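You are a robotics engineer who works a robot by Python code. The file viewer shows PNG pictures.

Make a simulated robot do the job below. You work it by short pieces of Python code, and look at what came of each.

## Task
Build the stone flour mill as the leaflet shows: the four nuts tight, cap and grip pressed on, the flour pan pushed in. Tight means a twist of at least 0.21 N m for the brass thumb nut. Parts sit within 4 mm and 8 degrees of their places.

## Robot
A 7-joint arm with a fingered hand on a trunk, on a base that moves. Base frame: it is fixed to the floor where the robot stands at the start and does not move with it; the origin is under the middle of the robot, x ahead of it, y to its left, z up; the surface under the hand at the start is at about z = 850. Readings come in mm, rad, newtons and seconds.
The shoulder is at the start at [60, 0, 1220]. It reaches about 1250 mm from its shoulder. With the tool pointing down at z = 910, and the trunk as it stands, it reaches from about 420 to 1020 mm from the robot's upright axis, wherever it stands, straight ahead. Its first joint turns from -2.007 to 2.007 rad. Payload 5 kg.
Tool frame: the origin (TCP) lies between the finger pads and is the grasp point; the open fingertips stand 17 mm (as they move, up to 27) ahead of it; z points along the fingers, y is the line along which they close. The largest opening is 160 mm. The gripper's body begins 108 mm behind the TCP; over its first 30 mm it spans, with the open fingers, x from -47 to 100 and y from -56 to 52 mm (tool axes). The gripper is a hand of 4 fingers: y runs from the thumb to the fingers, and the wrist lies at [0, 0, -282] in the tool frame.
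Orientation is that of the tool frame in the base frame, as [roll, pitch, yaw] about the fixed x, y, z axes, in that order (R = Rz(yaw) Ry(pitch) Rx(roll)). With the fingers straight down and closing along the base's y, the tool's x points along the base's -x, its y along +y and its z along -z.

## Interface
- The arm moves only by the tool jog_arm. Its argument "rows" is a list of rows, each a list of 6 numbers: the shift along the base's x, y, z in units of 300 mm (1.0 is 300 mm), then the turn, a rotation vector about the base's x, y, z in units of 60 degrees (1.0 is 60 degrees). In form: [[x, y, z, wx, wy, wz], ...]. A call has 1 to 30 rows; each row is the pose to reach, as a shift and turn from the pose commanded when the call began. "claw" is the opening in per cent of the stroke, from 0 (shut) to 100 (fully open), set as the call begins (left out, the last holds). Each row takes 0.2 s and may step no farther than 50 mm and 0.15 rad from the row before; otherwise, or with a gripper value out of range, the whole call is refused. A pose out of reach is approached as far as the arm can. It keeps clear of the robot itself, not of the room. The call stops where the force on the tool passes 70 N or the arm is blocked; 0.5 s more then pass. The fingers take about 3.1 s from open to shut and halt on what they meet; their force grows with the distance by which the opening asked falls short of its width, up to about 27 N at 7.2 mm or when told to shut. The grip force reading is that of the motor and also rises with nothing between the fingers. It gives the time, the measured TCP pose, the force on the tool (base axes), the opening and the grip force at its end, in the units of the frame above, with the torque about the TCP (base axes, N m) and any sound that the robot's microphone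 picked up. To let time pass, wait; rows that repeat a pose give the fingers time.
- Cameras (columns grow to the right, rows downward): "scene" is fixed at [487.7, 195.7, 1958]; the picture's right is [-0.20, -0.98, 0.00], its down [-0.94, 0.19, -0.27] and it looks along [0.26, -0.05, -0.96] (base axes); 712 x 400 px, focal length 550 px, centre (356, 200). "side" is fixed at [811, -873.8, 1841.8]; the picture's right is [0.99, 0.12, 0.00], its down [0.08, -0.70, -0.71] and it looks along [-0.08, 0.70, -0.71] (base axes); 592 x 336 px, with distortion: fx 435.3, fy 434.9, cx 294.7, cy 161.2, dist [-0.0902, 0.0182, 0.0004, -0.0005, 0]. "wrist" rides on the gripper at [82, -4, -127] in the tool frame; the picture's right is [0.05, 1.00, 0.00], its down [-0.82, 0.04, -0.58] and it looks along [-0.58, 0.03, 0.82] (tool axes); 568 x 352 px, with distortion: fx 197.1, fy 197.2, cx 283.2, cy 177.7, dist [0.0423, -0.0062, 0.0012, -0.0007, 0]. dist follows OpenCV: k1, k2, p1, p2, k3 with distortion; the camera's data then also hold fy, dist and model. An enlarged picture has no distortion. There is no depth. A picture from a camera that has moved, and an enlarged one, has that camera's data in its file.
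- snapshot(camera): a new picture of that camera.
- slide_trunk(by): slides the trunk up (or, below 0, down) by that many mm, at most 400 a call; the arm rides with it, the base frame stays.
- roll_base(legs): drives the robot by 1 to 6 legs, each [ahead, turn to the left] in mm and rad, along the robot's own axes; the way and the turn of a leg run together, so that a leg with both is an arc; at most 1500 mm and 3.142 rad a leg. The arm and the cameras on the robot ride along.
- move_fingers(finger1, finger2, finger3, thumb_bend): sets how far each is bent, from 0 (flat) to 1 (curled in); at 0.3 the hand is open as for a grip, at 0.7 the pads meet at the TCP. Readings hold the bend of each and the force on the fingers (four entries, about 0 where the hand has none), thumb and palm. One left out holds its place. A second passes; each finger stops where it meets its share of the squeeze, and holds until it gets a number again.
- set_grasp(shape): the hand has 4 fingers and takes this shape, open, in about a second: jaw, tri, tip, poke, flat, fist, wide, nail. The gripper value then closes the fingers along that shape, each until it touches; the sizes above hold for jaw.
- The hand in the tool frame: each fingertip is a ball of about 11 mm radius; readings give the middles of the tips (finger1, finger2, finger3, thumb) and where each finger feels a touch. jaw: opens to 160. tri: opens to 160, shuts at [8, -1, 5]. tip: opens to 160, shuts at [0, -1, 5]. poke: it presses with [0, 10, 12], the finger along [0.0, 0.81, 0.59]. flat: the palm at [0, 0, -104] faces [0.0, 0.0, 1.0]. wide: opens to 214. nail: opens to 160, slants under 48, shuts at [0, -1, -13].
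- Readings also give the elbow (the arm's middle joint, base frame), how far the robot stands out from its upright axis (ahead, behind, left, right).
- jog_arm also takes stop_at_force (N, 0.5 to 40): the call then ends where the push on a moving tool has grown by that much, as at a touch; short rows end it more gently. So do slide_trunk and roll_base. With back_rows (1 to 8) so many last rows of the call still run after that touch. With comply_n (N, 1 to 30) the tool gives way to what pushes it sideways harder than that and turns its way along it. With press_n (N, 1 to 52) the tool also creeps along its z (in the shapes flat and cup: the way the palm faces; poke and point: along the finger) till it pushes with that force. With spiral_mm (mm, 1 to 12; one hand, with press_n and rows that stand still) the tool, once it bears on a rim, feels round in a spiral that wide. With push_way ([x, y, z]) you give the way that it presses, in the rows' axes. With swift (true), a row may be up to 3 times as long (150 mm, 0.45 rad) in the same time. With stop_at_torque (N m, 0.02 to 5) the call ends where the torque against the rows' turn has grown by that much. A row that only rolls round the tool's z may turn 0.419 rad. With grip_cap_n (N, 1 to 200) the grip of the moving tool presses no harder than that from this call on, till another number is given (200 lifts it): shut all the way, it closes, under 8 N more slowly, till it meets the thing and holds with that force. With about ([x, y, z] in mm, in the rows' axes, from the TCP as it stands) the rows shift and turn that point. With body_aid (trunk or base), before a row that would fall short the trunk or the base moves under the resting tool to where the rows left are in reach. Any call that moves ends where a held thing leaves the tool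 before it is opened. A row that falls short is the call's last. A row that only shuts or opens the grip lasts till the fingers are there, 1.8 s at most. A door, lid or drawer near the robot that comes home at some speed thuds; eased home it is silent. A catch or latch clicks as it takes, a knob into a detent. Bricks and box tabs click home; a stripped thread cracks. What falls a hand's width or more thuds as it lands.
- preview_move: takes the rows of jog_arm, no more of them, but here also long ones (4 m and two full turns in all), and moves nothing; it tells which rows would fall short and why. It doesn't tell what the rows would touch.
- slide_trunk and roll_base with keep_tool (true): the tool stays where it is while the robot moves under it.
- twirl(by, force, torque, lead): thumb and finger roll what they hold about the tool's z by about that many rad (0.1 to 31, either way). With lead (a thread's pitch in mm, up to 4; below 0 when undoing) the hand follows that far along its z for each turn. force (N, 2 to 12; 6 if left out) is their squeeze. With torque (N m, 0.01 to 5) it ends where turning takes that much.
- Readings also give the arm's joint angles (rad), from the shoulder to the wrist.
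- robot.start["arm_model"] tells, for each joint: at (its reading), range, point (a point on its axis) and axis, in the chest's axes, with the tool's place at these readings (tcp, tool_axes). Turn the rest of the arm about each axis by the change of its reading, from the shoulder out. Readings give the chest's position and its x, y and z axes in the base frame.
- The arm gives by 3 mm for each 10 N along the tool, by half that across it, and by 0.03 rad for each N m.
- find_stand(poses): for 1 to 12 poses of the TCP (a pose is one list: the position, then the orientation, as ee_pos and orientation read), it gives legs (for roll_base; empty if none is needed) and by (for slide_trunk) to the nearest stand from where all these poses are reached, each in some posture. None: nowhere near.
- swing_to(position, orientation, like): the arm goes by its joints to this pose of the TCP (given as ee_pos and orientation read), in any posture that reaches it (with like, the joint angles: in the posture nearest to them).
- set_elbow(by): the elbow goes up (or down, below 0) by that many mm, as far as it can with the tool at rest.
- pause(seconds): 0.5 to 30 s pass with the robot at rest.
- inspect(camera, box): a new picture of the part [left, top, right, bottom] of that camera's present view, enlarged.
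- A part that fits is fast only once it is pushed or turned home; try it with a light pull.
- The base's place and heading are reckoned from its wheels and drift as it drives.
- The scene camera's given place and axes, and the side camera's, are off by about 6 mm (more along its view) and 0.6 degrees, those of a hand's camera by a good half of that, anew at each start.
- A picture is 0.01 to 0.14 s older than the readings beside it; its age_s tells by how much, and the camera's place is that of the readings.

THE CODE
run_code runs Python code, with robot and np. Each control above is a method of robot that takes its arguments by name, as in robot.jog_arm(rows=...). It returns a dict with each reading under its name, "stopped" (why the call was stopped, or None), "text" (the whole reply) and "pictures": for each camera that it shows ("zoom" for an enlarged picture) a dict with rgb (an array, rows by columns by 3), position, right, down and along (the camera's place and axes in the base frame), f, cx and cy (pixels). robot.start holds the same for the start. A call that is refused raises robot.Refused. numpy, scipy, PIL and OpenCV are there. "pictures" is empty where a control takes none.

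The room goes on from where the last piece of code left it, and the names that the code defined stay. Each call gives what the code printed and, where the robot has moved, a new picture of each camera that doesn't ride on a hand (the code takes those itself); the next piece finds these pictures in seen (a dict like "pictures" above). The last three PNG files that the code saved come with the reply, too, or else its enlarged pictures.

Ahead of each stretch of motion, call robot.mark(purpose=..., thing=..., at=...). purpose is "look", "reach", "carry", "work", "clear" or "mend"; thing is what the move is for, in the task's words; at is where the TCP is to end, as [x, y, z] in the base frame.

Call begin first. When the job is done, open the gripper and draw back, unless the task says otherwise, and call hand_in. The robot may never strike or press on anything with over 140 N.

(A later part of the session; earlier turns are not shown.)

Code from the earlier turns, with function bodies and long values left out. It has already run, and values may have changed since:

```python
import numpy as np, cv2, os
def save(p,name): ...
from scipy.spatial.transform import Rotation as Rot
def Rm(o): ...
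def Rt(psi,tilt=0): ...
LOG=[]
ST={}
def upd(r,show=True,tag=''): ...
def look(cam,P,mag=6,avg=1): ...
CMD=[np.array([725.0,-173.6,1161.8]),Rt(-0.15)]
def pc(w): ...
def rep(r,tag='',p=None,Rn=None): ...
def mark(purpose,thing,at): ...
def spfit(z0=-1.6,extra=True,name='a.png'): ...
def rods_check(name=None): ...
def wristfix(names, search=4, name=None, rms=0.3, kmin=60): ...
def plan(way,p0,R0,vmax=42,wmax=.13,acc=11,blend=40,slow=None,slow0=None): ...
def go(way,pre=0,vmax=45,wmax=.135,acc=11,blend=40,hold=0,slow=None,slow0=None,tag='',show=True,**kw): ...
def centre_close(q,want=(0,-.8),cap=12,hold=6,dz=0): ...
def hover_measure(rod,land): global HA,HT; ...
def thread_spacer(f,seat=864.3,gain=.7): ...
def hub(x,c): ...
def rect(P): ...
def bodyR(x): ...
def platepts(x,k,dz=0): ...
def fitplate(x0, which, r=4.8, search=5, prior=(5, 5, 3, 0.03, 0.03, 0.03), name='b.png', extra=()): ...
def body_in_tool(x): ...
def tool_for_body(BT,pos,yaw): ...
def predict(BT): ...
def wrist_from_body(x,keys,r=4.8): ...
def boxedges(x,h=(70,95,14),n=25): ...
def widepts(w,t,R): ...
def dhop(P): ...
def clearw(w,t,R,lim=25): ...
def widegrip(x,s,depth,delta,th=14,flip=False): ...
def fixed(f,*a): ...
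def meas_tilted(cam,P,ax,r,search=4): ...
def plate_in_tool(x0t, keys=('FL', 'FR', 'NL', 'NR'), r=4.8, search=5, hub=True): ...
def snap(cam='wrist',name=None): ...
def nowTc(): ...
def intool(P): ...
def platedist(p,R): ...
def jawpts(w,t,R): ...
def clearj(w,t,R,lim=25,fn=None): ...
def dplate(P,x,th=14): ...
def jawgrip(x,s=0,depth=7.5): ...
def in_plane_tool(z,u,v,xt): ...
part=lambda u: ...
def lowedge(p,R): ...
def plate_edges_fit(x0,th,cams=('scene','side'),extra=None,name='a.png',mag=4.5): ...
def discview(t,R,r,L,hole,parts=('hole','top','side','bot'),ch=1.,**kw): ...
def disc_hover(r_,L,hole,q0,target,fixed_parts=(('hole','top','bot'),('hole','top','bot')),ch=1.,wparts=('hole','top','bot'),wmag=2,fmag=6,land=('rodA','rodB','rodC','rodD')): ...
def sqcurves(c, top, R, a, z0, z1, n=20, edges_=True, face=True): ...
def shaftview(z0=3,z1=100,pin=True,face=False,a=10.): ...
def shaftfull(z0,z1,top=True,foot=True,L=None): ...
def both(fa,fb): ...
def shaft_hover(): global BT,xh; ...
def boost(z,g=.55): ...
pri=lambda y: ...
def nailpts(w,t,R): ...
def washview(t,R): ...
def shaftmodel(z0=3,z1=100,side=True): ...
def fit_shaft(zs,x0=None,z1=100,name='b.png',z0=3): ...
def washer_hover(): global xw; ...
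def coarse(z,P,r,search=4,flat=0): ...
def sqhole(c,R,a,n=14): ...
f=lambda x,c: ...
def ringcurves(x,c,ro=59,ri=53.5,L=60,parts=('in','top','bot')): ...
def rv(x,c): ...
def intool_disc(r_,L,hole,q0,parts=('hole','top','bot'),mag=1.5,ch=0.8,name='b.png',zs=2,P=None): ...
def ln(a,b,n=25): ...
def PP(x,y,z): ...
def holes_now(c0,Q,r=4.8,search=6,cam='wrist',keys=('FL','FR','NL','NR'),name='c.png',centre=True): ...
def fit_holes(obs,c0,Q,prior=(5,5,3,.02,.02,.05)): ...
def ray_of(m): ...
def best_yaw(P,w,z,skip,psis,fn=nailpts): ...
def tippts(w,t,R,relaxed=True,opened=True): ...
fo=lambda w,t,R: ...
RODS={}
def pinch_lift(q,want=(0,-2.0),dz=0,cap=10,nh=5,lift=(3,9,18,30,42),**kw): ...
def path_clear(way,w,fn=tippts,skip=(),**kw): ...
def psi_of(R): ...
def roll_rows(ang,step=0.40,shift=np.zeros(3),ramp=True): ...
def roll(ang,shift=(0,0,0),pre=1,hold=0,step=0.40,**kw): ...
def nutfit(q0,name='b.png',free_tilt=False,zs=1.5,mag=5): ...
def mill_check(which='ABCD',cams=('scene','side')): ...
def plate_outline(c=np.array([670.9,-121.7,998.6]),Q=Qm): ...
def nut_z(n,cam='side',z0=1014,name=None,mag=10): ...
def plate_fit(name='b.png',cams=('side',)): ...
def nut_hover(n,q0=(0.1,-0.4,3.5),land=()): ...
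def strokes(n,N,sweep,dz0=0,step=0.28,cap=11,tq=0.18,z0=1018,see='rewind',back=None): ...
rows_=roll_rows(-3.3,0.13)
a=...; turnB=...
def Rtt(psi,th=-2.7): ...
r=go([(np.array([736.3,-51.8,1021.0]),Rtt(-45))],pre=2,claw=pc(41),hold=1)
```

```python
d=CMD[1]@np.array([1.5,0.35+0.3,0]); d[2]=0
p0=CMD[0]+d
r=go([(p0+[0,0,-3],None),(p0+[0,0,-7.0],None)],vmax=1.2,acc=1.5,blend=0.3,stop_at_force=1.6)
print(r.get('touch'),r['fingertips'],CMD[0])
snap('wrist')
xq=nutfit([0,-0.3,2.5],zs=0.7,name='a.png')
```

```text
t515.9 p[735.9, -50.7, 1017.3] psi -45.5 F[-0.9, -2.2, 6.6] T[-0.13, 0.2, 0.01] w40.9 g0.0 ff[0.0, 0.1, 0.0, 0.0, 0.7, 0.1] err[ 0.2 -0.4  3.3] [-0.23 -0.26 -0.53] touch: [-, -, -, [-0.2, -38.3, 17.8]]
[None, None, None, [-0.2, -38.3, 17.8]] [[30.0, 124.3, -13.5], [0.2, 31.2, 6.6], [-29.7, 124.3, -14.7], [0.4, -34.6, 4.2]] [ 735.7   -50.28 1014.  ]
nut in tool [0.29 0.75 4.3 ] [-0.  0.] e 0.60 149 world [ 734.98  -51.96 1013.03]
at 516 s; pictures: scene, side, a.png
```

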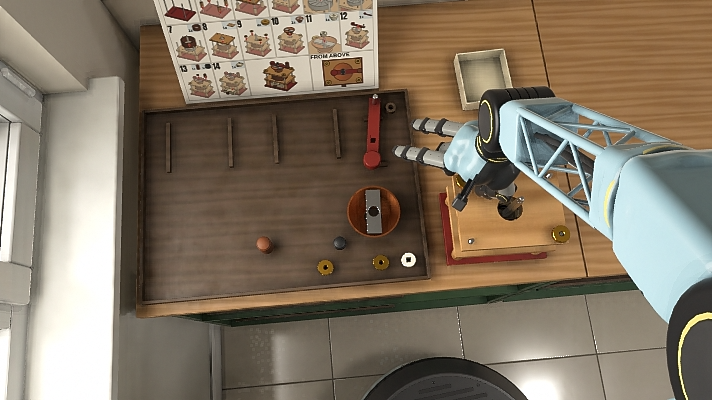

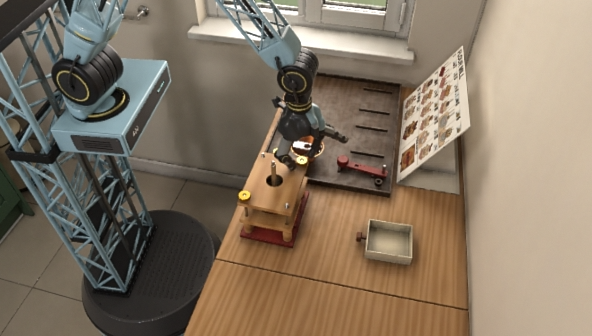

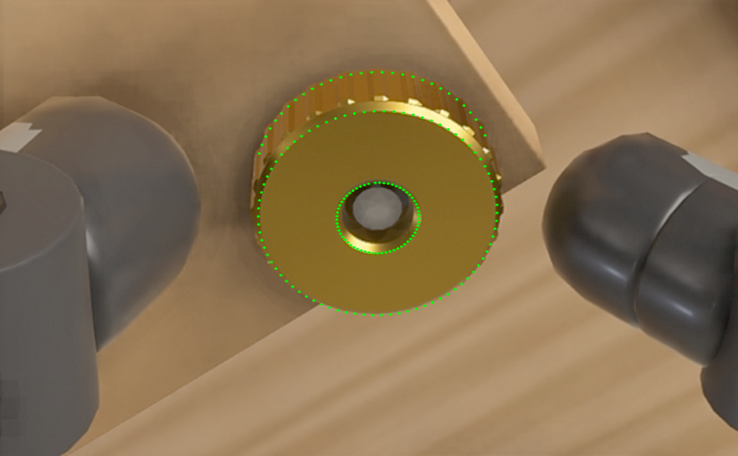

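```python
mark('work','thumb nut',[RODS['B'][0],RODS['B'][1],1016.6])
p=CMD[0].copy(); p[2]=1016.4; p[:2]+=(CMD[1]@np.array([0.3,0.5,0]))[:2]
r=go([(p,Rt(-62))],hold=2)
print(r.get('touch'))
r=robot.jog_arm(rows=[[0,0,0,0,0,0]]*6,claw=0,grip_cap_n=16); upd(r,False); rep(r)
snap('wrist')
xq=nutfit([0,-0.3,3.2],zs=0.7,name='a.png')
```

```text
t517.4 p[736.7, -49.1, 1017.9] psi -62.3 F[-0.03, -0.36, 0.76] T[0.01, -0.02, 0.04] w40.3 g0.0 ff[0.1, 0.0, 0.0, 0.1, 0.1, 0.0] err[0.9 0.6 1.5] [ 0.03 -0.67 -0.31] 
None
 t519.7 p[736.9, -48.8, 1017.6] psi -62.3 F[0.27, 1.2, 0.23] T[0.03, -0.01, 0.01] w22.2 g15.9 ff[0.0, 13.2, 0.0, 0.0, 11.4, 0.0] touch: [-, [-1.4, 14.1, 5.4], -, [-1.7, -15.7, 4.9]]
nut in tool [-2.06 -0.85  3.45] [-0.  0.] e 0.48 111 world [ 736.35  -51.52 1013.58]
at 520 s; pictures: scene, side, a.png
```

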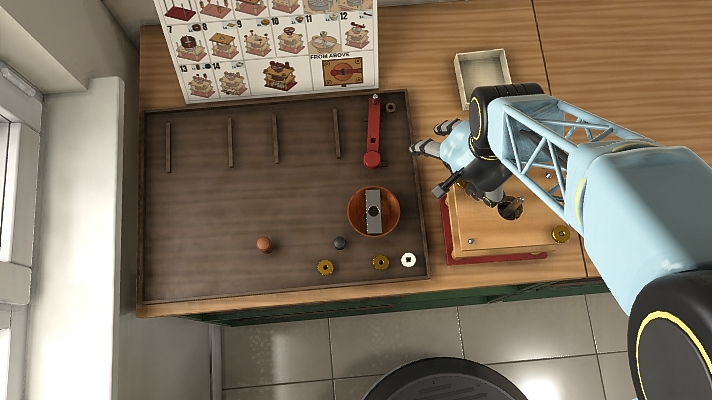

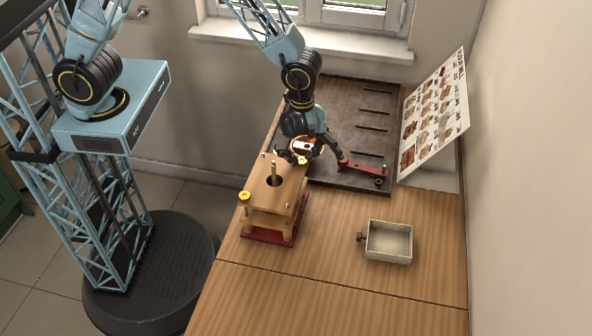

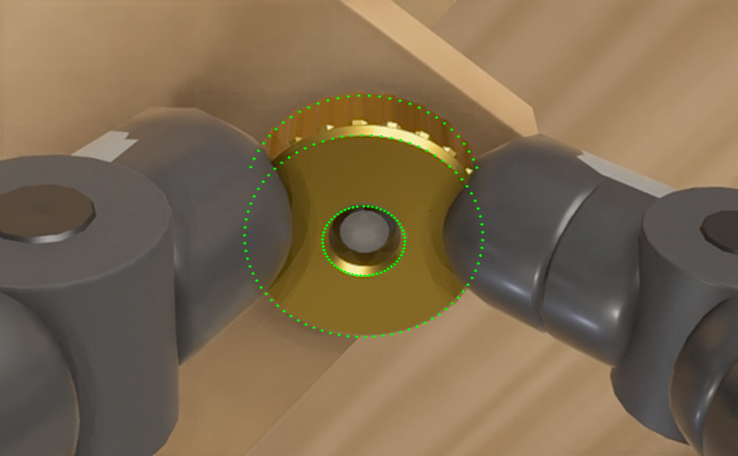

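```python
sh=np.r_[(CMD[1]@np.array([-1.3,-0.3,0]))[:2],-0.2]
r,a=roll(-1.35,pre=1,step=0.06,hold=0,shift=sh,stop_at_torque=0.27); turnB+=-a
print(r['text'])
snap('wrist')
xq=nutfit([0,-0.3,3.2],zs=0.7,name='a.png')
nut_z('B',z0=1013.2)
```

```text
t525.6 p[736.0, -51.9, 1019.0] psi -139.4 F[1.1, -0.5, 5.6] T[-0.04, 0.03, 0.1] w22.0 g5.3 ff[0.0, 6.1, 0.0, 0.0, 4.4, 0.0] touch: [-, [-0.3, 12.8, 7.6], -, [0.9, -16.1, 6.6]]
   turned -1.35 q [-0.225, 0.492, -0.377, 2.046, 0.279, 0.649, 0.529]
clock: 525.6
ee_pos: [736.0, -51.9, 1019.0]
orientation: [3.136, 0.003, 0.708]
wrist_force: [1.1, -0.5, 5.6]
ft_torque: [-0.04, 0.03, 0.1]
grip_width: 22.0
grip_force: 5.3
shape: tip
bend: [0.12, 0.66, 0.12, 0.64]
finger forces: [0.0, 6.1, 0.0, 0.0, 4.4, 0.0]
fingertips: [[29.7, 112.6, -5.8], [-0.2, 19.0, 5.4], [-30.3, 113.0, -5.8], [-0.5, -22.8, 3.9]]
touch: [-, [-0.3, 12.8, 7.6], -, [0.9, -16.1, 6.6]]
joint angles: [-0.225, 0.492, -0.377, 2.046, 0.279, 0.649, 0.529]
elbow: [438.1, 46.5, 1640.1]
joints allow a turn about the tool's z of: [3.142, -4.712]
trunk travel left (down, up): [-576.0, 414.0]
robot x, y, heading: [108.4, -0.7, -0.007]
stands out: [742.0, 310.0, 350.0, 350.0]
chest position: [108.8, 0.3, 1221.1]
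chest axes: [[1.0, -0.0013, -0.0002], [0.0013, 1.0, -0.0001], [0.0002, 0.0001, 1.0]]
nut in tool [-0.12 -0.48  6.06] [0. 0.] e 0.66 141 world [ 737.21  -51.25 1011.67]
nut B top z 1013.36 [0. 0.] e 0.56 88
at 526 s; pictures: scene, side, a.png
```

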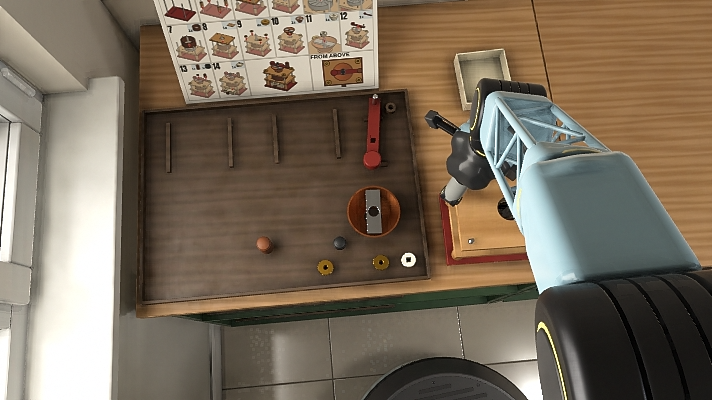

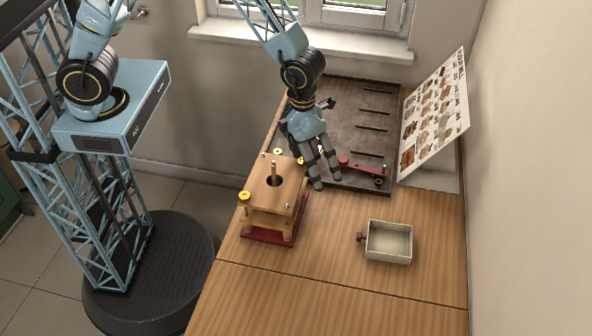

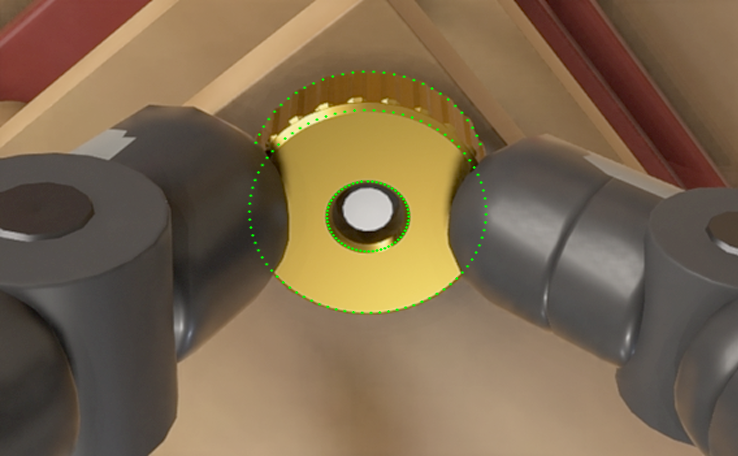

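```python
RT=Rtt(-155,-3.5)
for psi in (-155,-168,-182):
    print(psi,clearj(37,np.r_[RODS['B'][:2],1015.7],Rtt(psi,-3.5),lim=30,fn=tippts))
p=CMD[0].copy(); print(p)
mark('mend','thumb nut',[RODS['B'][0],RODS['B'][1],1015.7])
r=go([(np.r_[p[:2],1018.0],RT),(np.r_[p[:2],1015.0],None)],pre=2,claw=pc(37),wmax=0.1,vmax=3,acc=3,blend=0.3,hold=2)
print(r.get('touch'))
snap('wrist','c.png')
wristfix(['rodA','rodC','plC'],kmin=45)
xq=nutfit([0,0,2.5],zs=0.7,name='a.png')
print(nowTc()[0],intool(np.r_[RODS['B'][:2],1013.35]), np.round(Rot.from_matrix(nowTc()[1]@CMD[1].T).as_rotvec()*57.3,2))
```

```text
-155 {'rodB': (12.9, 1), 'mill': (1.1, 0)}
-168 {'rodB': (12.9, 1), 'rodC': (27.2, 3), 'mill': (1.1, 1)}
-182 {'rodB': (12.9, 1), 'rodC': (29.2, 3), 'mill': (1.1, 1), 'shaft': (14.6, 13)}
[ 736.18  -51.   1016.2 ]
 t529.5 p[736.0, -52.5, 1015.4] psi -155.4 F[-0.06, 0.11, -0.08] T[0.0, -0.03, 0.01] w39.2 g0.0 ff[0.0, 0.1, 0.0, 0.1, 0.1, 0.1] err[-0.2 -1.5  0.4] [-0.69 -0.07 -0.42] 
None
wrist rodA [1.06 0.61] r 2.93 e 0.24 k 61
wrist rodC [8.43 7.67] r 11.05 e 0.47 k 10
wrist plC [2.39 0.99] r 22.65 e 0.24 k 65
fix from ['rodA', 'plC'] [-1.97 -0.87 -0.35] [-0.05 -0.02 -0.04] cost 3.8 true-cmd [-1.16 -2.05 -1.02]
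nut in tool [-0.45 -0.64  2.71] [0. 0.] e 0.74 160 world [ 734.43  -52.84 1011.22]
[ 735.03  -53.05 1013.98] [ 1.51 -0.45  0.59] [-0.74 -0.17 -0.58]
at 530 s; pictures: scene, side, c.png, a.png
```

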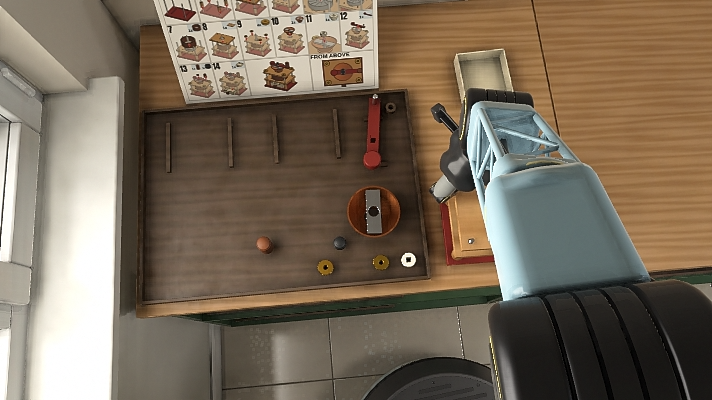

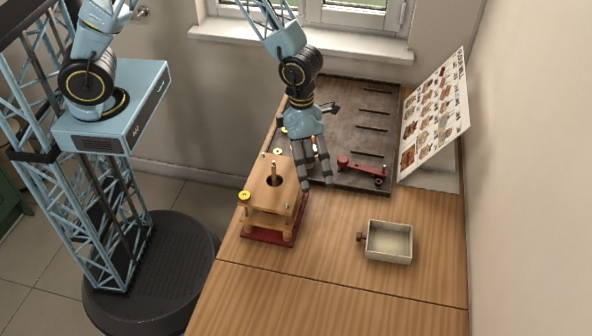

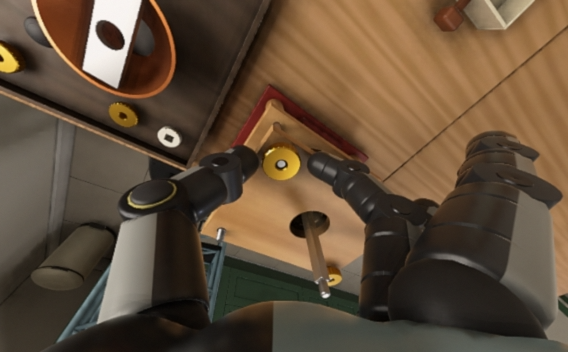

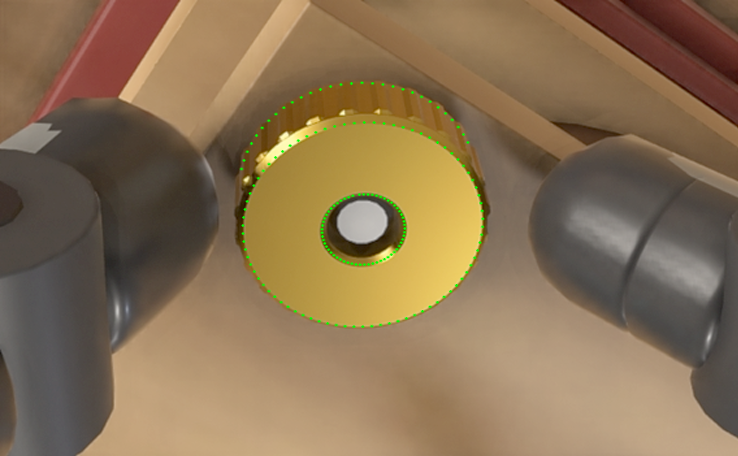

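```python
mill_check('AC')
mark('work','thumb nut',[RODS['B'][0],RODS['B'][1],1015.2])
r=robot.jog_arm(rows=[[0,0,0,0,0,0]]*7,claw=0,grip_cap_n=26); upd(r,False); rep(r); print(r['fingertips'])
snap('wrist')
xq=nutfit([0,-0.5,2.0],zs=0.7,name='a.png')
```

```text
A [('scene', [0.05, 0.1]), ('side', [-0.08, 0.01])]
C [('side', [-0.06, 0.02])]
 t531.9 p[737.2, -51.1, 1017.4] psi -155.4 F[0.24, 0.07, 3.83] T[-0.01, -0.07, -0.05] w25.0 g5.1 ff[0.0, 5.8, 0.0, 0.1, 3.6, 0.1] touch: [-, [0.2, 12.8, 7.0], -, [0.1, -16.5, 5.2]]
[[30.3, 114.0, -6.1], [0.5, 16.6, 3.7], [-30.7, 113.3, -6.2], [-0.2, -23.2, 3.2]]
nut in tool [-0.21 -0.72  5.  ] [0. 0.] e 0.57 126 world [ 737.01  -52.52 1013.51]
at 532 s; pictures: scene, side, a.png
```

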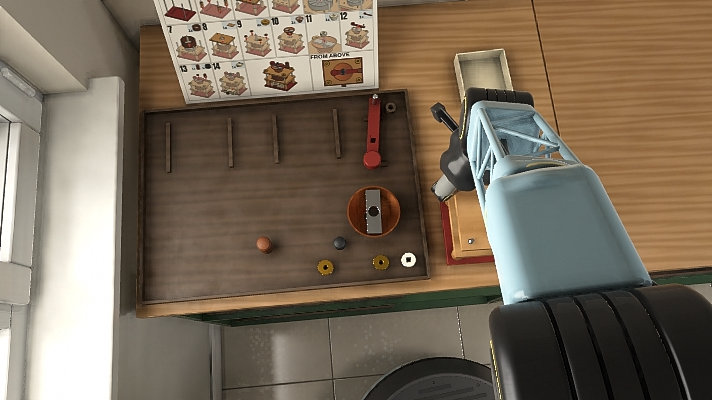

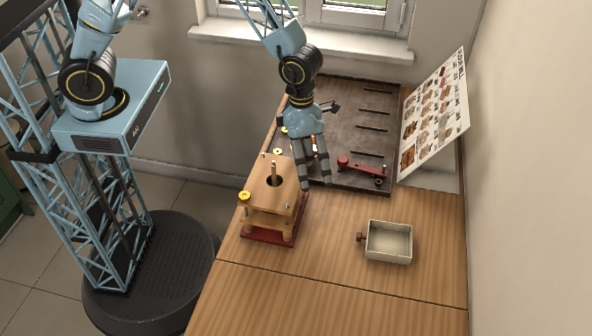

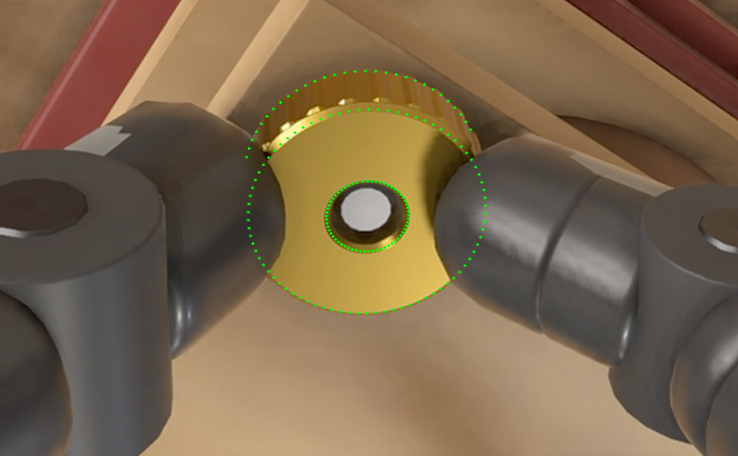

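```python
for l in LOG:
    if l['clock']>285 and l.get('grip_force',0)>3 and l.get('touch'):
        ft=l['fingertips']; tc=l['touch']
        if tc[1] and tc[3]:
            print(l['clock'],'z',l['ee_pos'][2],'g',l['grip_force'],'w',l['grip_width'],'Fz',l['wrist_force'][2],'Tz',l['ft_torque'][2],'| f',ft[1][1:],tc[1][1:],'| t',ft[3][1:],tc[3][1:],'bend',l['bend'][1],l['bend'][3],l['finger forces'][1],l['finger forces'][4])
z=look('scene',np.r_[RODS['B'][:2],1015],12,avg=2); save(boost(z),'a.png')
z=look('wrist',nowTc()[0],3,avg=2); save(boost(z),'b.png')
```

```text
290.2 z 916.0 g 10.6 w 25.1 Fz -1.2 Tz -0.02 | f [21.2, 5.6] [14.0, 5.1] | t [-25.6, 4.1] [-15.9, 3.6] bend 0.65 0.63 8.5 8.8
295.1 z 1036.5 g 4.6 w 24.7 Fz -0.7 Tz -0.03 | f [21.3, 5.9] [14.0, 5.9] | t [-27.5, 4.0] [-16.4, 3.4] bend 0.64 0.63 5.0 5.1
297.6 z 1020.7 g 6.0 w 25.0 Fz 0.5 Tz 0.01 | f [21.3, 5.9] [13.1, 6.2] | t [-27.5, 4.0] [-15.8, 3.4] bend 0.65 0.63 5.8 6.1
362.3 z 1018.3 g 14.8 w 25.7 Fz 1.1 Tz 0.0 | f [22.6, 6.9] [13.3, 6.7] | t [-27.9, 3.8] [-16.1, 3.9] bend 0.64 0.63 1.6 0.6
365.8 z 1017.0 g 12.5 w 23.4 Fz -0.1 Tz 0.04 | f [22.6, 6.5] [15.4, 5.8] | t [-23.8, 3.4] [-15.3, 4.5] bend 0.64 0.64 14.7 11.3
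372.1 z 1014.9 g 12.9 w 27.0 Fz -0.3 Tz 0.0 | f [20.1, 4.8] [12.0, 5.3] | t [-23.9, 3.1] [-15.4, 3.6] bend 0.66 0.63 12.4 10.6
377.3 z 1017.0 g 19.8 w 27.1 Fz 0.9 Tz -0.23 | f [23.5, 6.9] [23.0, 18.3] | t [-25.2, 3.1] [-17.6, 6.2] bend 0.63 0.63 16.3 18.8
378.8 z 1014.7 g 20.4 w 26.1 Fz 1.0 Tz 0.04 | f [22.3, 6.3] [15.1, 5.7] | t [-24.3, 3.1] [-17.0, 4.9] bend 0.64 0.63 16.3 20.5
386.3 z 1017.0 g 13.0 w 24.3 Fz 0.2 Tz 0.06 | f [22.8, 5.8] [14.6, 5.2] | t [-24.4, 3.9] [-13.8, 3.8] bend 0.64 0.64 13.9 9.2
396.4 z 1017.2 g 13.1 w 24.7 Fz 0.3 Tz -0.01 | f [23.2, 5.3] [14.6, 6.4] | t [-23.8, 4.2] [-15.1, 4.9] bend 0.64 0.64 12.3 11.5
405.8 z 1017.4 g 13.0 w 23.8 Fz 0.0 Tz 0.04 | f [23.2, 6.3] [14.5, 7.1] | t [-23.8, 3.7] [-14.7, 5.1] bend 0.64 0.64 12.7 11.4
414.2 z 1016.9 g 15.2 w 25.1 Fz 0.2 Tz 0.03 | f [23.0, 6.1] [15.6, 6.3] | t [-24.5, 3.5] [-14.4, 5.5] bend 0.64 0.64 13.8 11.7
418.3 z 1017.2 g 13.4 w 23.5 Fz 0.6 Tz -0.02 | f [21.9, 5.8] [14.6, 5.9] | t [-25.6, 3.7] [-15.3, 5.2] bend 0.64 0.64 11.1 14.4
428.3 z 920.4 g 9.9 w 24.9 Fz -0.7 Tz 0.02 | f [22.4, 6.1] [14.3, 6.3] | t [-24.7, 4.3] [-14.8, 5.3] bend 0.65 0.63 8.9 8.9
433.6 z 1035.6 g 9.9 w 24.9 Fz -0.4 Tz 0.0 | f [22.4, 6.1] [14.2, 5.9] | t [-24.7, 4.3] [-15.2, 4.7] bend 0.65 0.63 8.8 8.9
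435.7 z 1023.2 g 9.7 w 24.9 Fz 1.9 Tz 0.02 | f [22.4, 6.1] [13.6, 6.2] | t [-24.7, 4.3] [-14.3, 4.8] bend 0.65 0.63 9.4 9.4
439.0 z 1022.5 g 10.2 w 24.1 Fz 1.4 Tz 0.06 | f [22.4, 6.1] [14.3, 5.9] | t [-24.7, 4.3] [-15.2, 4.9] bend 0.64 0.64 9.8 9.6
446.3 z 1016.1 g 11.2 w 26.2 Fz -1.3 Tz 0.06 | f [21.2, 5.5] [14.5, 6.6] | t [-25.2, 3.0] [-14.4, 2.9] bend 0.64 0.63 9.0 7.6
454.6 z 1017.5 g 11.3 w 25.0 Fz 0.4 Tz 0.03 | f [23.4, 6.1] [15.2, 5.5] | t [-25.1, 3.7] [-14.7, 3.6] bend 0.64 0.64 10.4 8.8
462.9 z 1018.3 g 10.6 w 24.7 Fz 0.4 Tz 0.0 | f [22.1, 5.5] [14.9, 6.1] | t [-25.0, 4.5] [-13.6, 3.7] bend 0.64 0.64 11.6 8.4
471.4 z 1017.3 g 11.2 w 25.5 Fz 0.4 Tz 0.05 | f [23.8, 6.5] [14.8, 6.4] | t [-24.8, 3.4] [-15.1, 4.7] bend 0.64 0.63 10.4 8.2
479.6 z 1016.9 g 10.8 w 24.8 Fz -0.3 Tz 0.02 | f [23.6, 5.7] [15.4, 5.9] | t [-23.3, 4.2] [-13.9, 4.4] bend 0.64 0.64 10.4 8.3
488.3 z 1018.1 g 11.2 w 25.4 Fz 0.3 Tz 0.05 | f [22.3, 5.5] [14.9, 6.5] | t [-24.2, 3.7] [-14.3, 4.3] bend 0.64 0.64 10.1 8.7
499.2 z 1018.1 g 17.7 w 24.8 Fz -1.0 Tz 0.09 | f [21.8, 5.7] [14.8, 6.1] | t [-24.4, 3.1] [-14.8, 6.9] bend 0.64 0.64 17.6 14.2
506.2 z 1024.4 g 21.7 w 22.8 Fz 14.3 Tz 0.1 | f [16.7, 3.6] [11.8, 15.0] | t [-15.4, -0.5] [-16.2, 12.8] bend 0.68 0.66 17.6 28.5
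507.7 z 1023.5 g 22.1 w 22.1 Fz 14.7 Tz 0.13 | f [16.1, 3.9] [11.8, 14.2] | t [-15.4, -0.5] [-16.1, 12.3] bend 0.68 0.66 17.6 25.6
509.2 z 1024.9 g 22.0 w 22.0 Fz 13.5 Tz 0.25 | f [16.1, 3.9] [11.9, 14.0] | t [-15.4, -0.5] [-16.1, 13.0] bend 0.68 0.66 17.4 24.3
511.0 z 1024.6 g 22.3 w 20.1 Fz 0.6 Tz 0.15 | f [15.9, 3.6] [12.6, 15.2] | t [-16.6, 0.7] [-16.1, 13.8] bend 0.69 0.66 13.6 16.3
519.7 z 1017.6 g 15.9 w 22.2 Fz 0.1 Tz 0.01 | f [17.5, 5.1] [14.1, 5.4] | t [-22.7, 3.0] [-15.7, 4.9] bend 0.66 0.64 13.2 11.4
525.6 z 1019.0 g 5.3 w 22.0 Fz 5.6 Tz 0.1 | f [19.0, 5.4] [12.8, 7.6] | t [-22.8, 3.9] [-16.1, 6.6] bend 0.66 0.64 6.1 4.4
531.9 z 1017.4 g 5.1 w 25.0 Fz 7.5 Tz -0.05 | f [16.6, 3.7] [12.8, 7.0] | t [-23.2, 3.2] [-16.5, 5.2] bend 0.68 0.64 5.8 3.6
at 532 s; pictures: a.png, b.png
```

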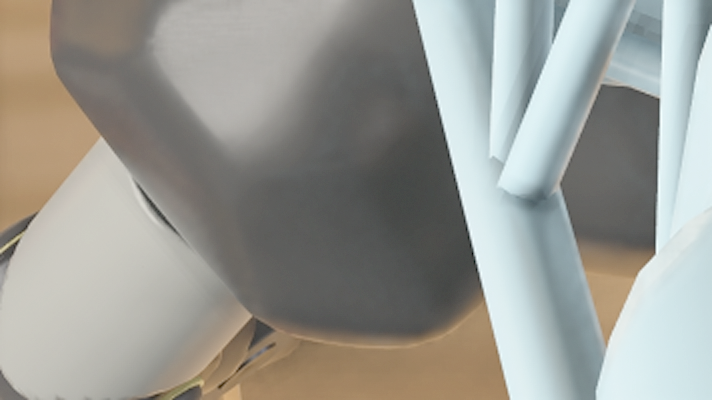

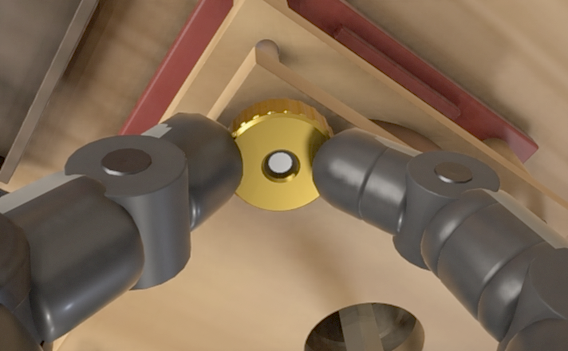

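```python
def still(n,**kw):
    r=robot.jog_arm(rows=[[0,0,0,0,0,0]]*n,**kw); upd(r,False); return r
def tell(r):
    ft=r['fingertips']; tc=r.get('touch') or [None]*4
    print(r['clock'],'z',r['ee_pos'][2],'g',r['grip_force'],'w',r['grip_width'],'F',r['wrist_force'],r.get('mean force'),'T',r['ft_torque'],'| f',ft[1],tc[1],'| t',ft[3],tc[3],r['finger forces'][1],r['finger forces'][4],r['stopped'] or '')
def pad_ok(r):
    ft=r['fingertips']; tc=r.get('touch') or [None]*4
    return bool(tc[1] and tc[3] and ft[1][1]-ft[3][1]>43.5 and abs((r.get('mean force') or r['wrist_force'])[2])<3)
r=still(3,claw=pc(36)); tell(r)
for cap,n in ((9,5),(13,2),(17,2),(21,2)):
    r=still(n,claw=0,grip_cap_n=cap); tell(r)
    if not pad_ok(r): break
snap('wrist')
xq=nutfit([0,-0.5,2.0],zs=0.7,name='a.png')
```

```text
534.5 z 1018.5 g 0.1 w 37.4 F [0.2, 0.2, -0.6] [-0.16, -0.1, 1.1] T [-0.02, -0.01, 0.01] | f [0.0, 29.4, 6.4] None | t [-0.5, -30.8, 3.2] None 0.1 0.0 
536.4 z 1018.7 g 9.1 w 25.1 F [-0.1, -1.1, 0.2] [0.22, -0.37, 0.39] T [-0.01, 0.01, -0.03] | f [-0.3, 21.1, 5.9] [1.3, 13.9, 8.6] | t [0.0, -26.2, 4.1] [-0.6, -16.1, 6.5] 7.5 6.9 
537.2 z 1018.8 g 13.0 w 25.2 F [1.2, -0.2, 0.7] [0.34, -0.39, 0.82] T [-0.05, 0.0, -0.06] | f [-0.3, 21.1, 5.9] [1.4, 12.9, 8.6] | t [0.3, -24.7, 4.3] [-0.9, -16.2, 6.2] 10.6 10.1 
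537.7 z 1019.0 g 17.1 w 24.8 F [0.2, -0.9, 1.3] [-0.13, -0.27, 1.13] T [-0.06, -0.04, -0.05] | f [0.2, 19.7, 5.3] [1.0, 12.8, 9.6] | t [0.3, -24.7, 4.3] [-0.9, -16.5, 5.8] 13.6 13.1 
538.6 z 1025.2 g 17.7 w 20.6 F [1.0, -0.2, 14.1] [0.43, -0.28, 8.33] T [0.16, 0.07, -0.09] | f [-0.3, 14.4, 4.8] [0.2, 12.0, 14.6] | t [-0.2, -15.8, -0.6] [-2.0, -16.3, 12.0] 11.3 25.9 
nut in tool [ 3.12 -1.51  2.55] [0. 0.] e 0.61 71 world [ 739.76  -49.43 1020.81]
at 539 s; pictures: scene, side, a.png
```

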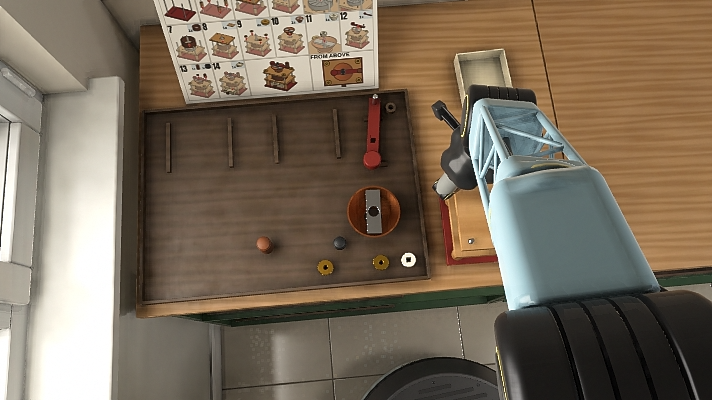

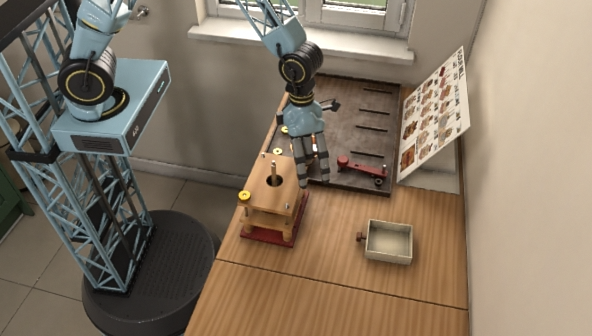

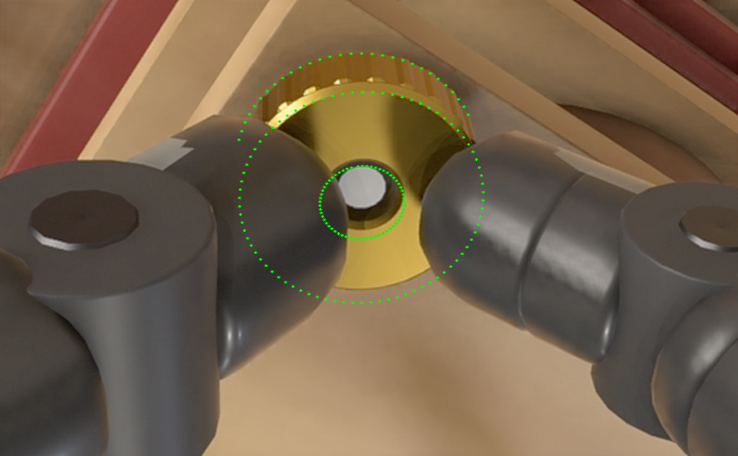

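```python
for l in LOG[-9:]:
    print(l['clock'],l['ee_pos'],l['joint angles'],l['chest position'],l.get('mean force'))
r=still(4,claw=pc(38)); tell(r); print(r['text'])
snap('wrist')
xq=nutfit(intool(np.r_[RODS['B'][:2],1013.35]),zs=0.7,name='a.png'); print(nowTc()[0])
```

```text
519.7 [736.9, -48.8, 1017.6] [0.054, 0.464, -0.038, 2.056, 0.035, 0.609, -0.602] [108.8, 0.4, 1221.1] [0.27, 1.2, 0.23]
525.6 [736.0, -51.9, 1019.0] [-0.225, 0.492, -0.377, 2.046, 0.279, 0.649, 0.529] [108.8, 0.3, 1221.1] None
529.5 [736.0, -52.5, 1015.4] [-0.342, 0.508, -0.485, 2.068, 0.29, 0.602, 0.819] [108.7, 0.3, 1221.1] [-0.06, 0.11, -0.08]
531.9 [737.2, -51.1, 1017.4] [-0.347, 0.503, -0.489, 2.068, 0.286, 0.606, 0.822] [108.4, 0.4, 1221.1] [0.24, 0.07, 3.83]
534.5 [737.4, -50.9, 1018.5] [-0.347, 0.503, -0.489, 2.066, 0.286, 0.609, 0.822] [108.7, 0.3, 1221.1] [-0.16, -0.1, 1.1]
536.4 [737.4, -51.1, 1018.7] [-0.347, 0.501, -0.489, 2.066, 0.286, 0.609, 0.824] [108.7, 0.3, 1221.1] [0.22, -0.37, 0.39]
537.2 [737.4, -51.0, 1018.8] [-0.347, 0.501, -0.489, 2.066, 0.286, 0.609, 0.824] [108.7, 0.3, 1221.1] [0.34, -0.39, 0.82]
537.7 [737.4, -51.0, 1019.0] [-0.347, 0.501, -0.49, 2.066, 0.286, 0.609, 0.824] [108.6, 0.3, 1221.1] [-0.13, -0.27, 1.13]
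538.6 [737.1, -52.8, 1025.2] [-0.346, 0.496, -0.49, 2.063, 0.286, 0.618, 0.822] [108.8, -0.2, 1220.7] [0.43, -0.28, 8.33]
541.3 z 1025.6 g 0.2 w 38.2 F [0.3, 0.4, 0.6] [0.09, -0.71, 0.51] T [0.03, 0.01, -0.05] | f [-0.7, 28.6, 6.1] None | t [0.3, -32.2, 4.2] None 0.0 0.0 
clock: 541.3
ee_pos: [737.4, -53.3, 1025.6]
orientation: [3.075, 0.0, 0.424]
wrist_force: [0.3, 0.4, 0.6]
mean force: [0.09, -0.71, 0.51]
ft_torque: [0.03, 0.01, -0.05]
grip_width: 38.2
grip_force: 0.2
shape: tip
bend: [0.01, 0.61, 0.02, 0.6]
finger forces: [0.0, 0.0, 0.0, 0.0, 0.0, 0.1]
fingertips: [[30.8, 124.9, -15.1], [-0.7, 28.6, 6.1], [-30.3, 124.2, -14.1], [0.3, -32.2, 4.2]]
joint angles: [-0.342, 0.492, -0.489, 2.063, 0.288, 0.621, 0.819]
elbow: [432.0, 70.7, 1643.0]
joints allow a turn about the tool's z of: [2.967, -5.061]
trunk travel left (down, up): [-575.0, 415.0]
robot x, y, heading: [108.4, -0.7, -0.007]
stands out: [724.0, 310.0, 350.0, 350.0]
chest position: [109.1, 0.8, 1220.4]
chest axes: [[1.0, -0.0012, -0.0001], [0.0012, 1.0, -0.0001], [0.0001, 0.0001, 1.0]]
nut in tool [-0.95 -1.99 11.75] [0. 0.] e 0.78 159 world [ 737.02  -50.46 1011.77]
[ 738.36  -51.17 1023.63]
at 541 s; pictures: scene, side, a.png
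```

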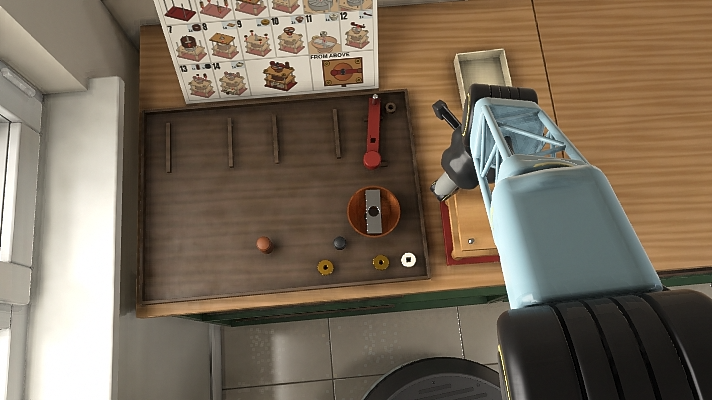

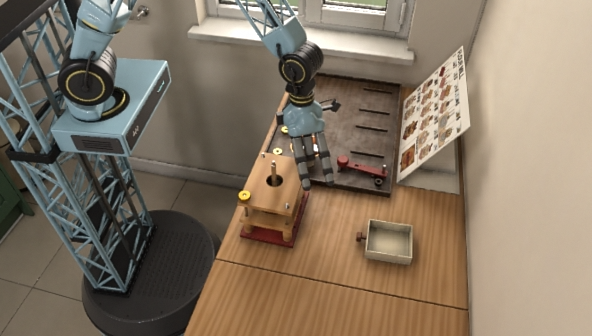

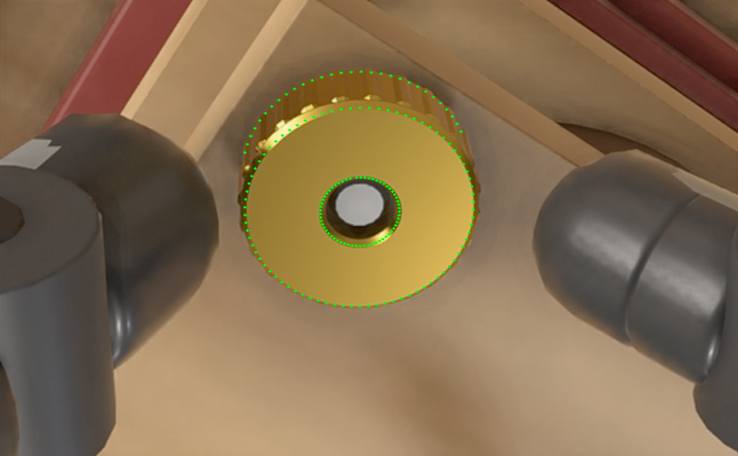

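```python
pv=robot.preview_move(rows=[[0,0,0,0,0,0]]); print(pv.keys()); print(pv['text'])
ft=np.array(ST['fingertips']); Rr=Rm(ST['orientation']); print(np.round(np.array(ST['ee_pos'])+ft@Rr.T,1))
print(CMD[0])
```

```text
dict_keys(['stopped', 'text', 'every row is in reach', 'fingertips at the last pose, as now bent (base frame)', 'pictures'])
every row is in reach
fingertips at the last pose, as now bent (base frame): [[815.0, -151.0, 1039.0], [749.0, -78.0, 1012.0], [760.0, -175.0, 1039.0], [723.0, -23.0, 1009.0]]
[[ 816.3 -153.3 1049. ]
 [ 748.7  -80.  1021.4]
 [ 760.4 -177.9 1047.9]
 [ 724.6  -24.1 1019.3]]
[ 736.18  -51.   1015.  ]
at 541 s; pictures: scene, side
```

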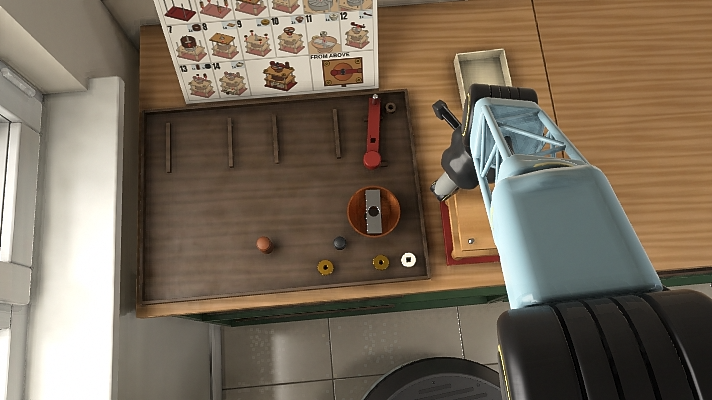

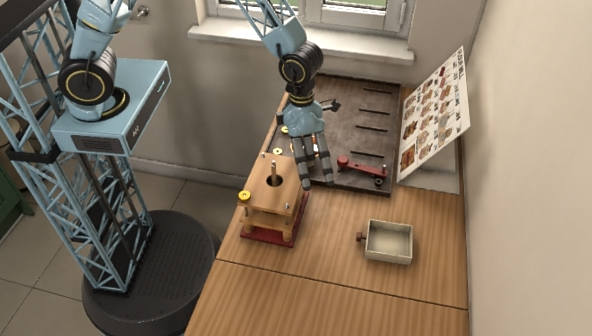

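```python
p0=CMD[0].copy()
r=go([(p0+[0,0,4.0],None),(p0+[0,0,0.0],None)],vmax=2,acc=2,blend=0.1,hold=2,stop_at_force=5); tell(r)
snap('wrist')
xq=nutfit(intool(np.r_[RODS['B'][:2],1013.35]),zs=0.7,name='a.png'); print(nowTc()[0])
```

```text
t542.9 p[735.6, -49.4, 1015.2] psi -155.1 F[0.29, 0.16, -0.08] T[-0.02, 0.04, 0.01] w38.2 g0.1 ff[0.0, 0.0, 0.0, 0.1, 0.0, 0.0] err[-0.6  1.6  0.2] [-0.75 -0.09 -0.13] 
542.9 z 1015.2 g 0.1 w 38.2 F [-0.7, -0.2, 0.5] [0.29, 0.16, -0.08] T [-0.02, 0.04, 0.01] | f [-0.7, 28.6, 6.1] None | t [0.3, -32.2, 4.2] None 0.0 0.0 
nut in tool [-0.32  0.78  2.98] [0. 0.] e 0.74 167 world [ 737.26  -52.58 1011.5 ]
[ 737.14  -51.53 1014.41]
at 543 s; pictures: scene, side, a.png
```

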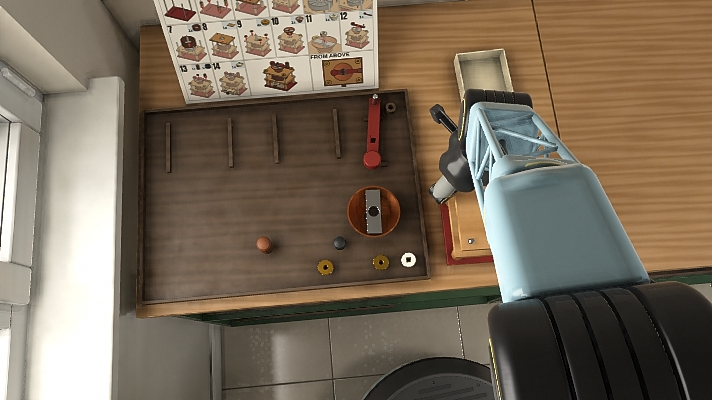

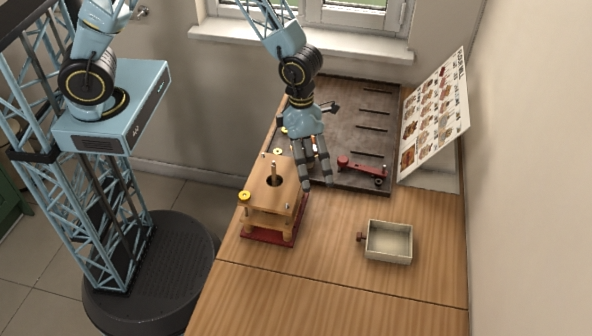

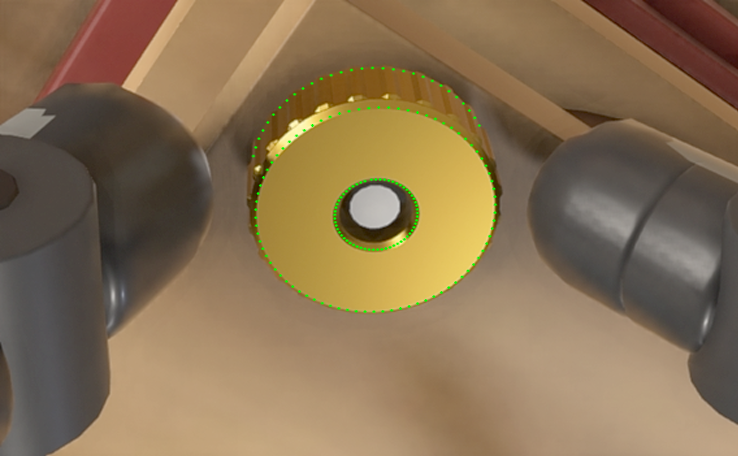

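```python
for cap,n in ((9,5),(13,2),(17,2)):
    r=still(n,claw=0,grip_cap_n=cap); tell(r)
    if not pad_ok(r): break
snap('wrist')
xq=nutfit([0,-0.0,2.3],zs=0.7,name='a.png')
```

```text
545.1 z 1017.9 g 6.4 w 21.8 F [1.4, -1.1, 1.3] [0.29, -0.11, 3.99] T [-0.07, -0.03, 0.0] | f [-0.1, 19.3, 6.4] [0.2, 14.0, 6.5] | t [0.5, -21.7, 3.1] [0.1, -14.8, 5.1] 3.7 1.8 
nut in tool [-0.29  0.3   4.77] [0. 0.] e 0.83 134 world [ 736.1   -51.68 1012.4 ]
at 545 s; pictures: scene, side, a.png
```

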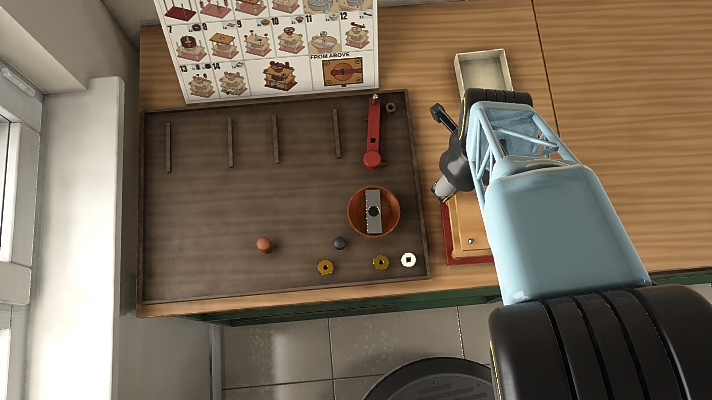

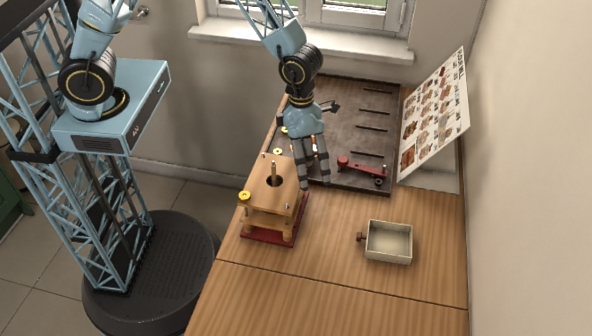

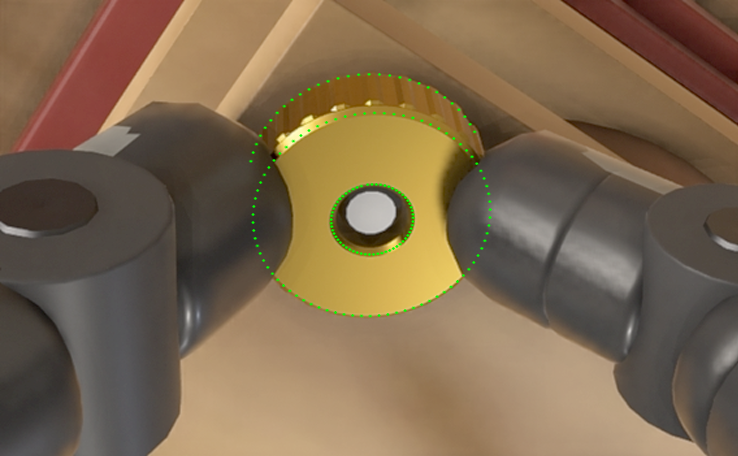

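```python
p0=CMD[0].copy()
r=go([(np.r_[p0[:2],1017.2],Rtt(-143,-2.0))],pre=2,claw=pc(37),wmax=0.1,vmax=3,acc=3,hold=2); tell(r)
snap('wrist')
xq=nutfit([0,0,3.9],zs=0.5,name='a.png')
for cap,n in ((9,5),(13,2),(16.5,2)):
    r=still(n,claw=0,grip_cap_n=cap); tell(r)
    if not pad_ok(r): break
snap('wrist')
xq=nutfit([0,-0.0,3.9],zs=0.5,name='b.png')
```

```text
t547.6 p[736.6, -51.2, 1017.7] psi -143.1 F[0.35, -0.01, -0.29] T[0.02, -0.02, -0.01] w37.0 g0.0 ff[0.0, 0.0, 0.0, 0.0, 0.0, 0.1] err[ 0.4 -0.2  0.5] [-0.72 -0.25 -0.1 ] 
547.6 z 1017.7 g 0.0 w 37.0 F [0.9, 1.0, -0.5] [0.35, -0.01, -0.29] T [0.02, -0.02, -0.01] | f [-0.4, 28.7, 5.7] None | t [0.0, -32.6, 4.3] None 0.0 0.0 
nut in tool [-0.62  0.17  5.15] [0. 0.] e 0.66 166 world [ 736.46  -52.53 1012.03]
549.5 z 1017.8 g 8.7 w 20.9 F [-0.2, 0.3, 1.4] [-0.02, 0.05, 0.25] T [0.03, 0.01, -0.03] | f [-0.3, 19.0, 5.9] [-0.3, 14.2, 7.0] | t [0.3, -22.0, 4.2] [-1.2, -14.8, 5.8] 7.2 7.4 
nut in tool [0.09 0.1  4.63] [0. 0.] e 0.76 143 world [ 736.68  -52.19 1012.62]
at 550 s; pictures: scene, side, a.png, b.png
```

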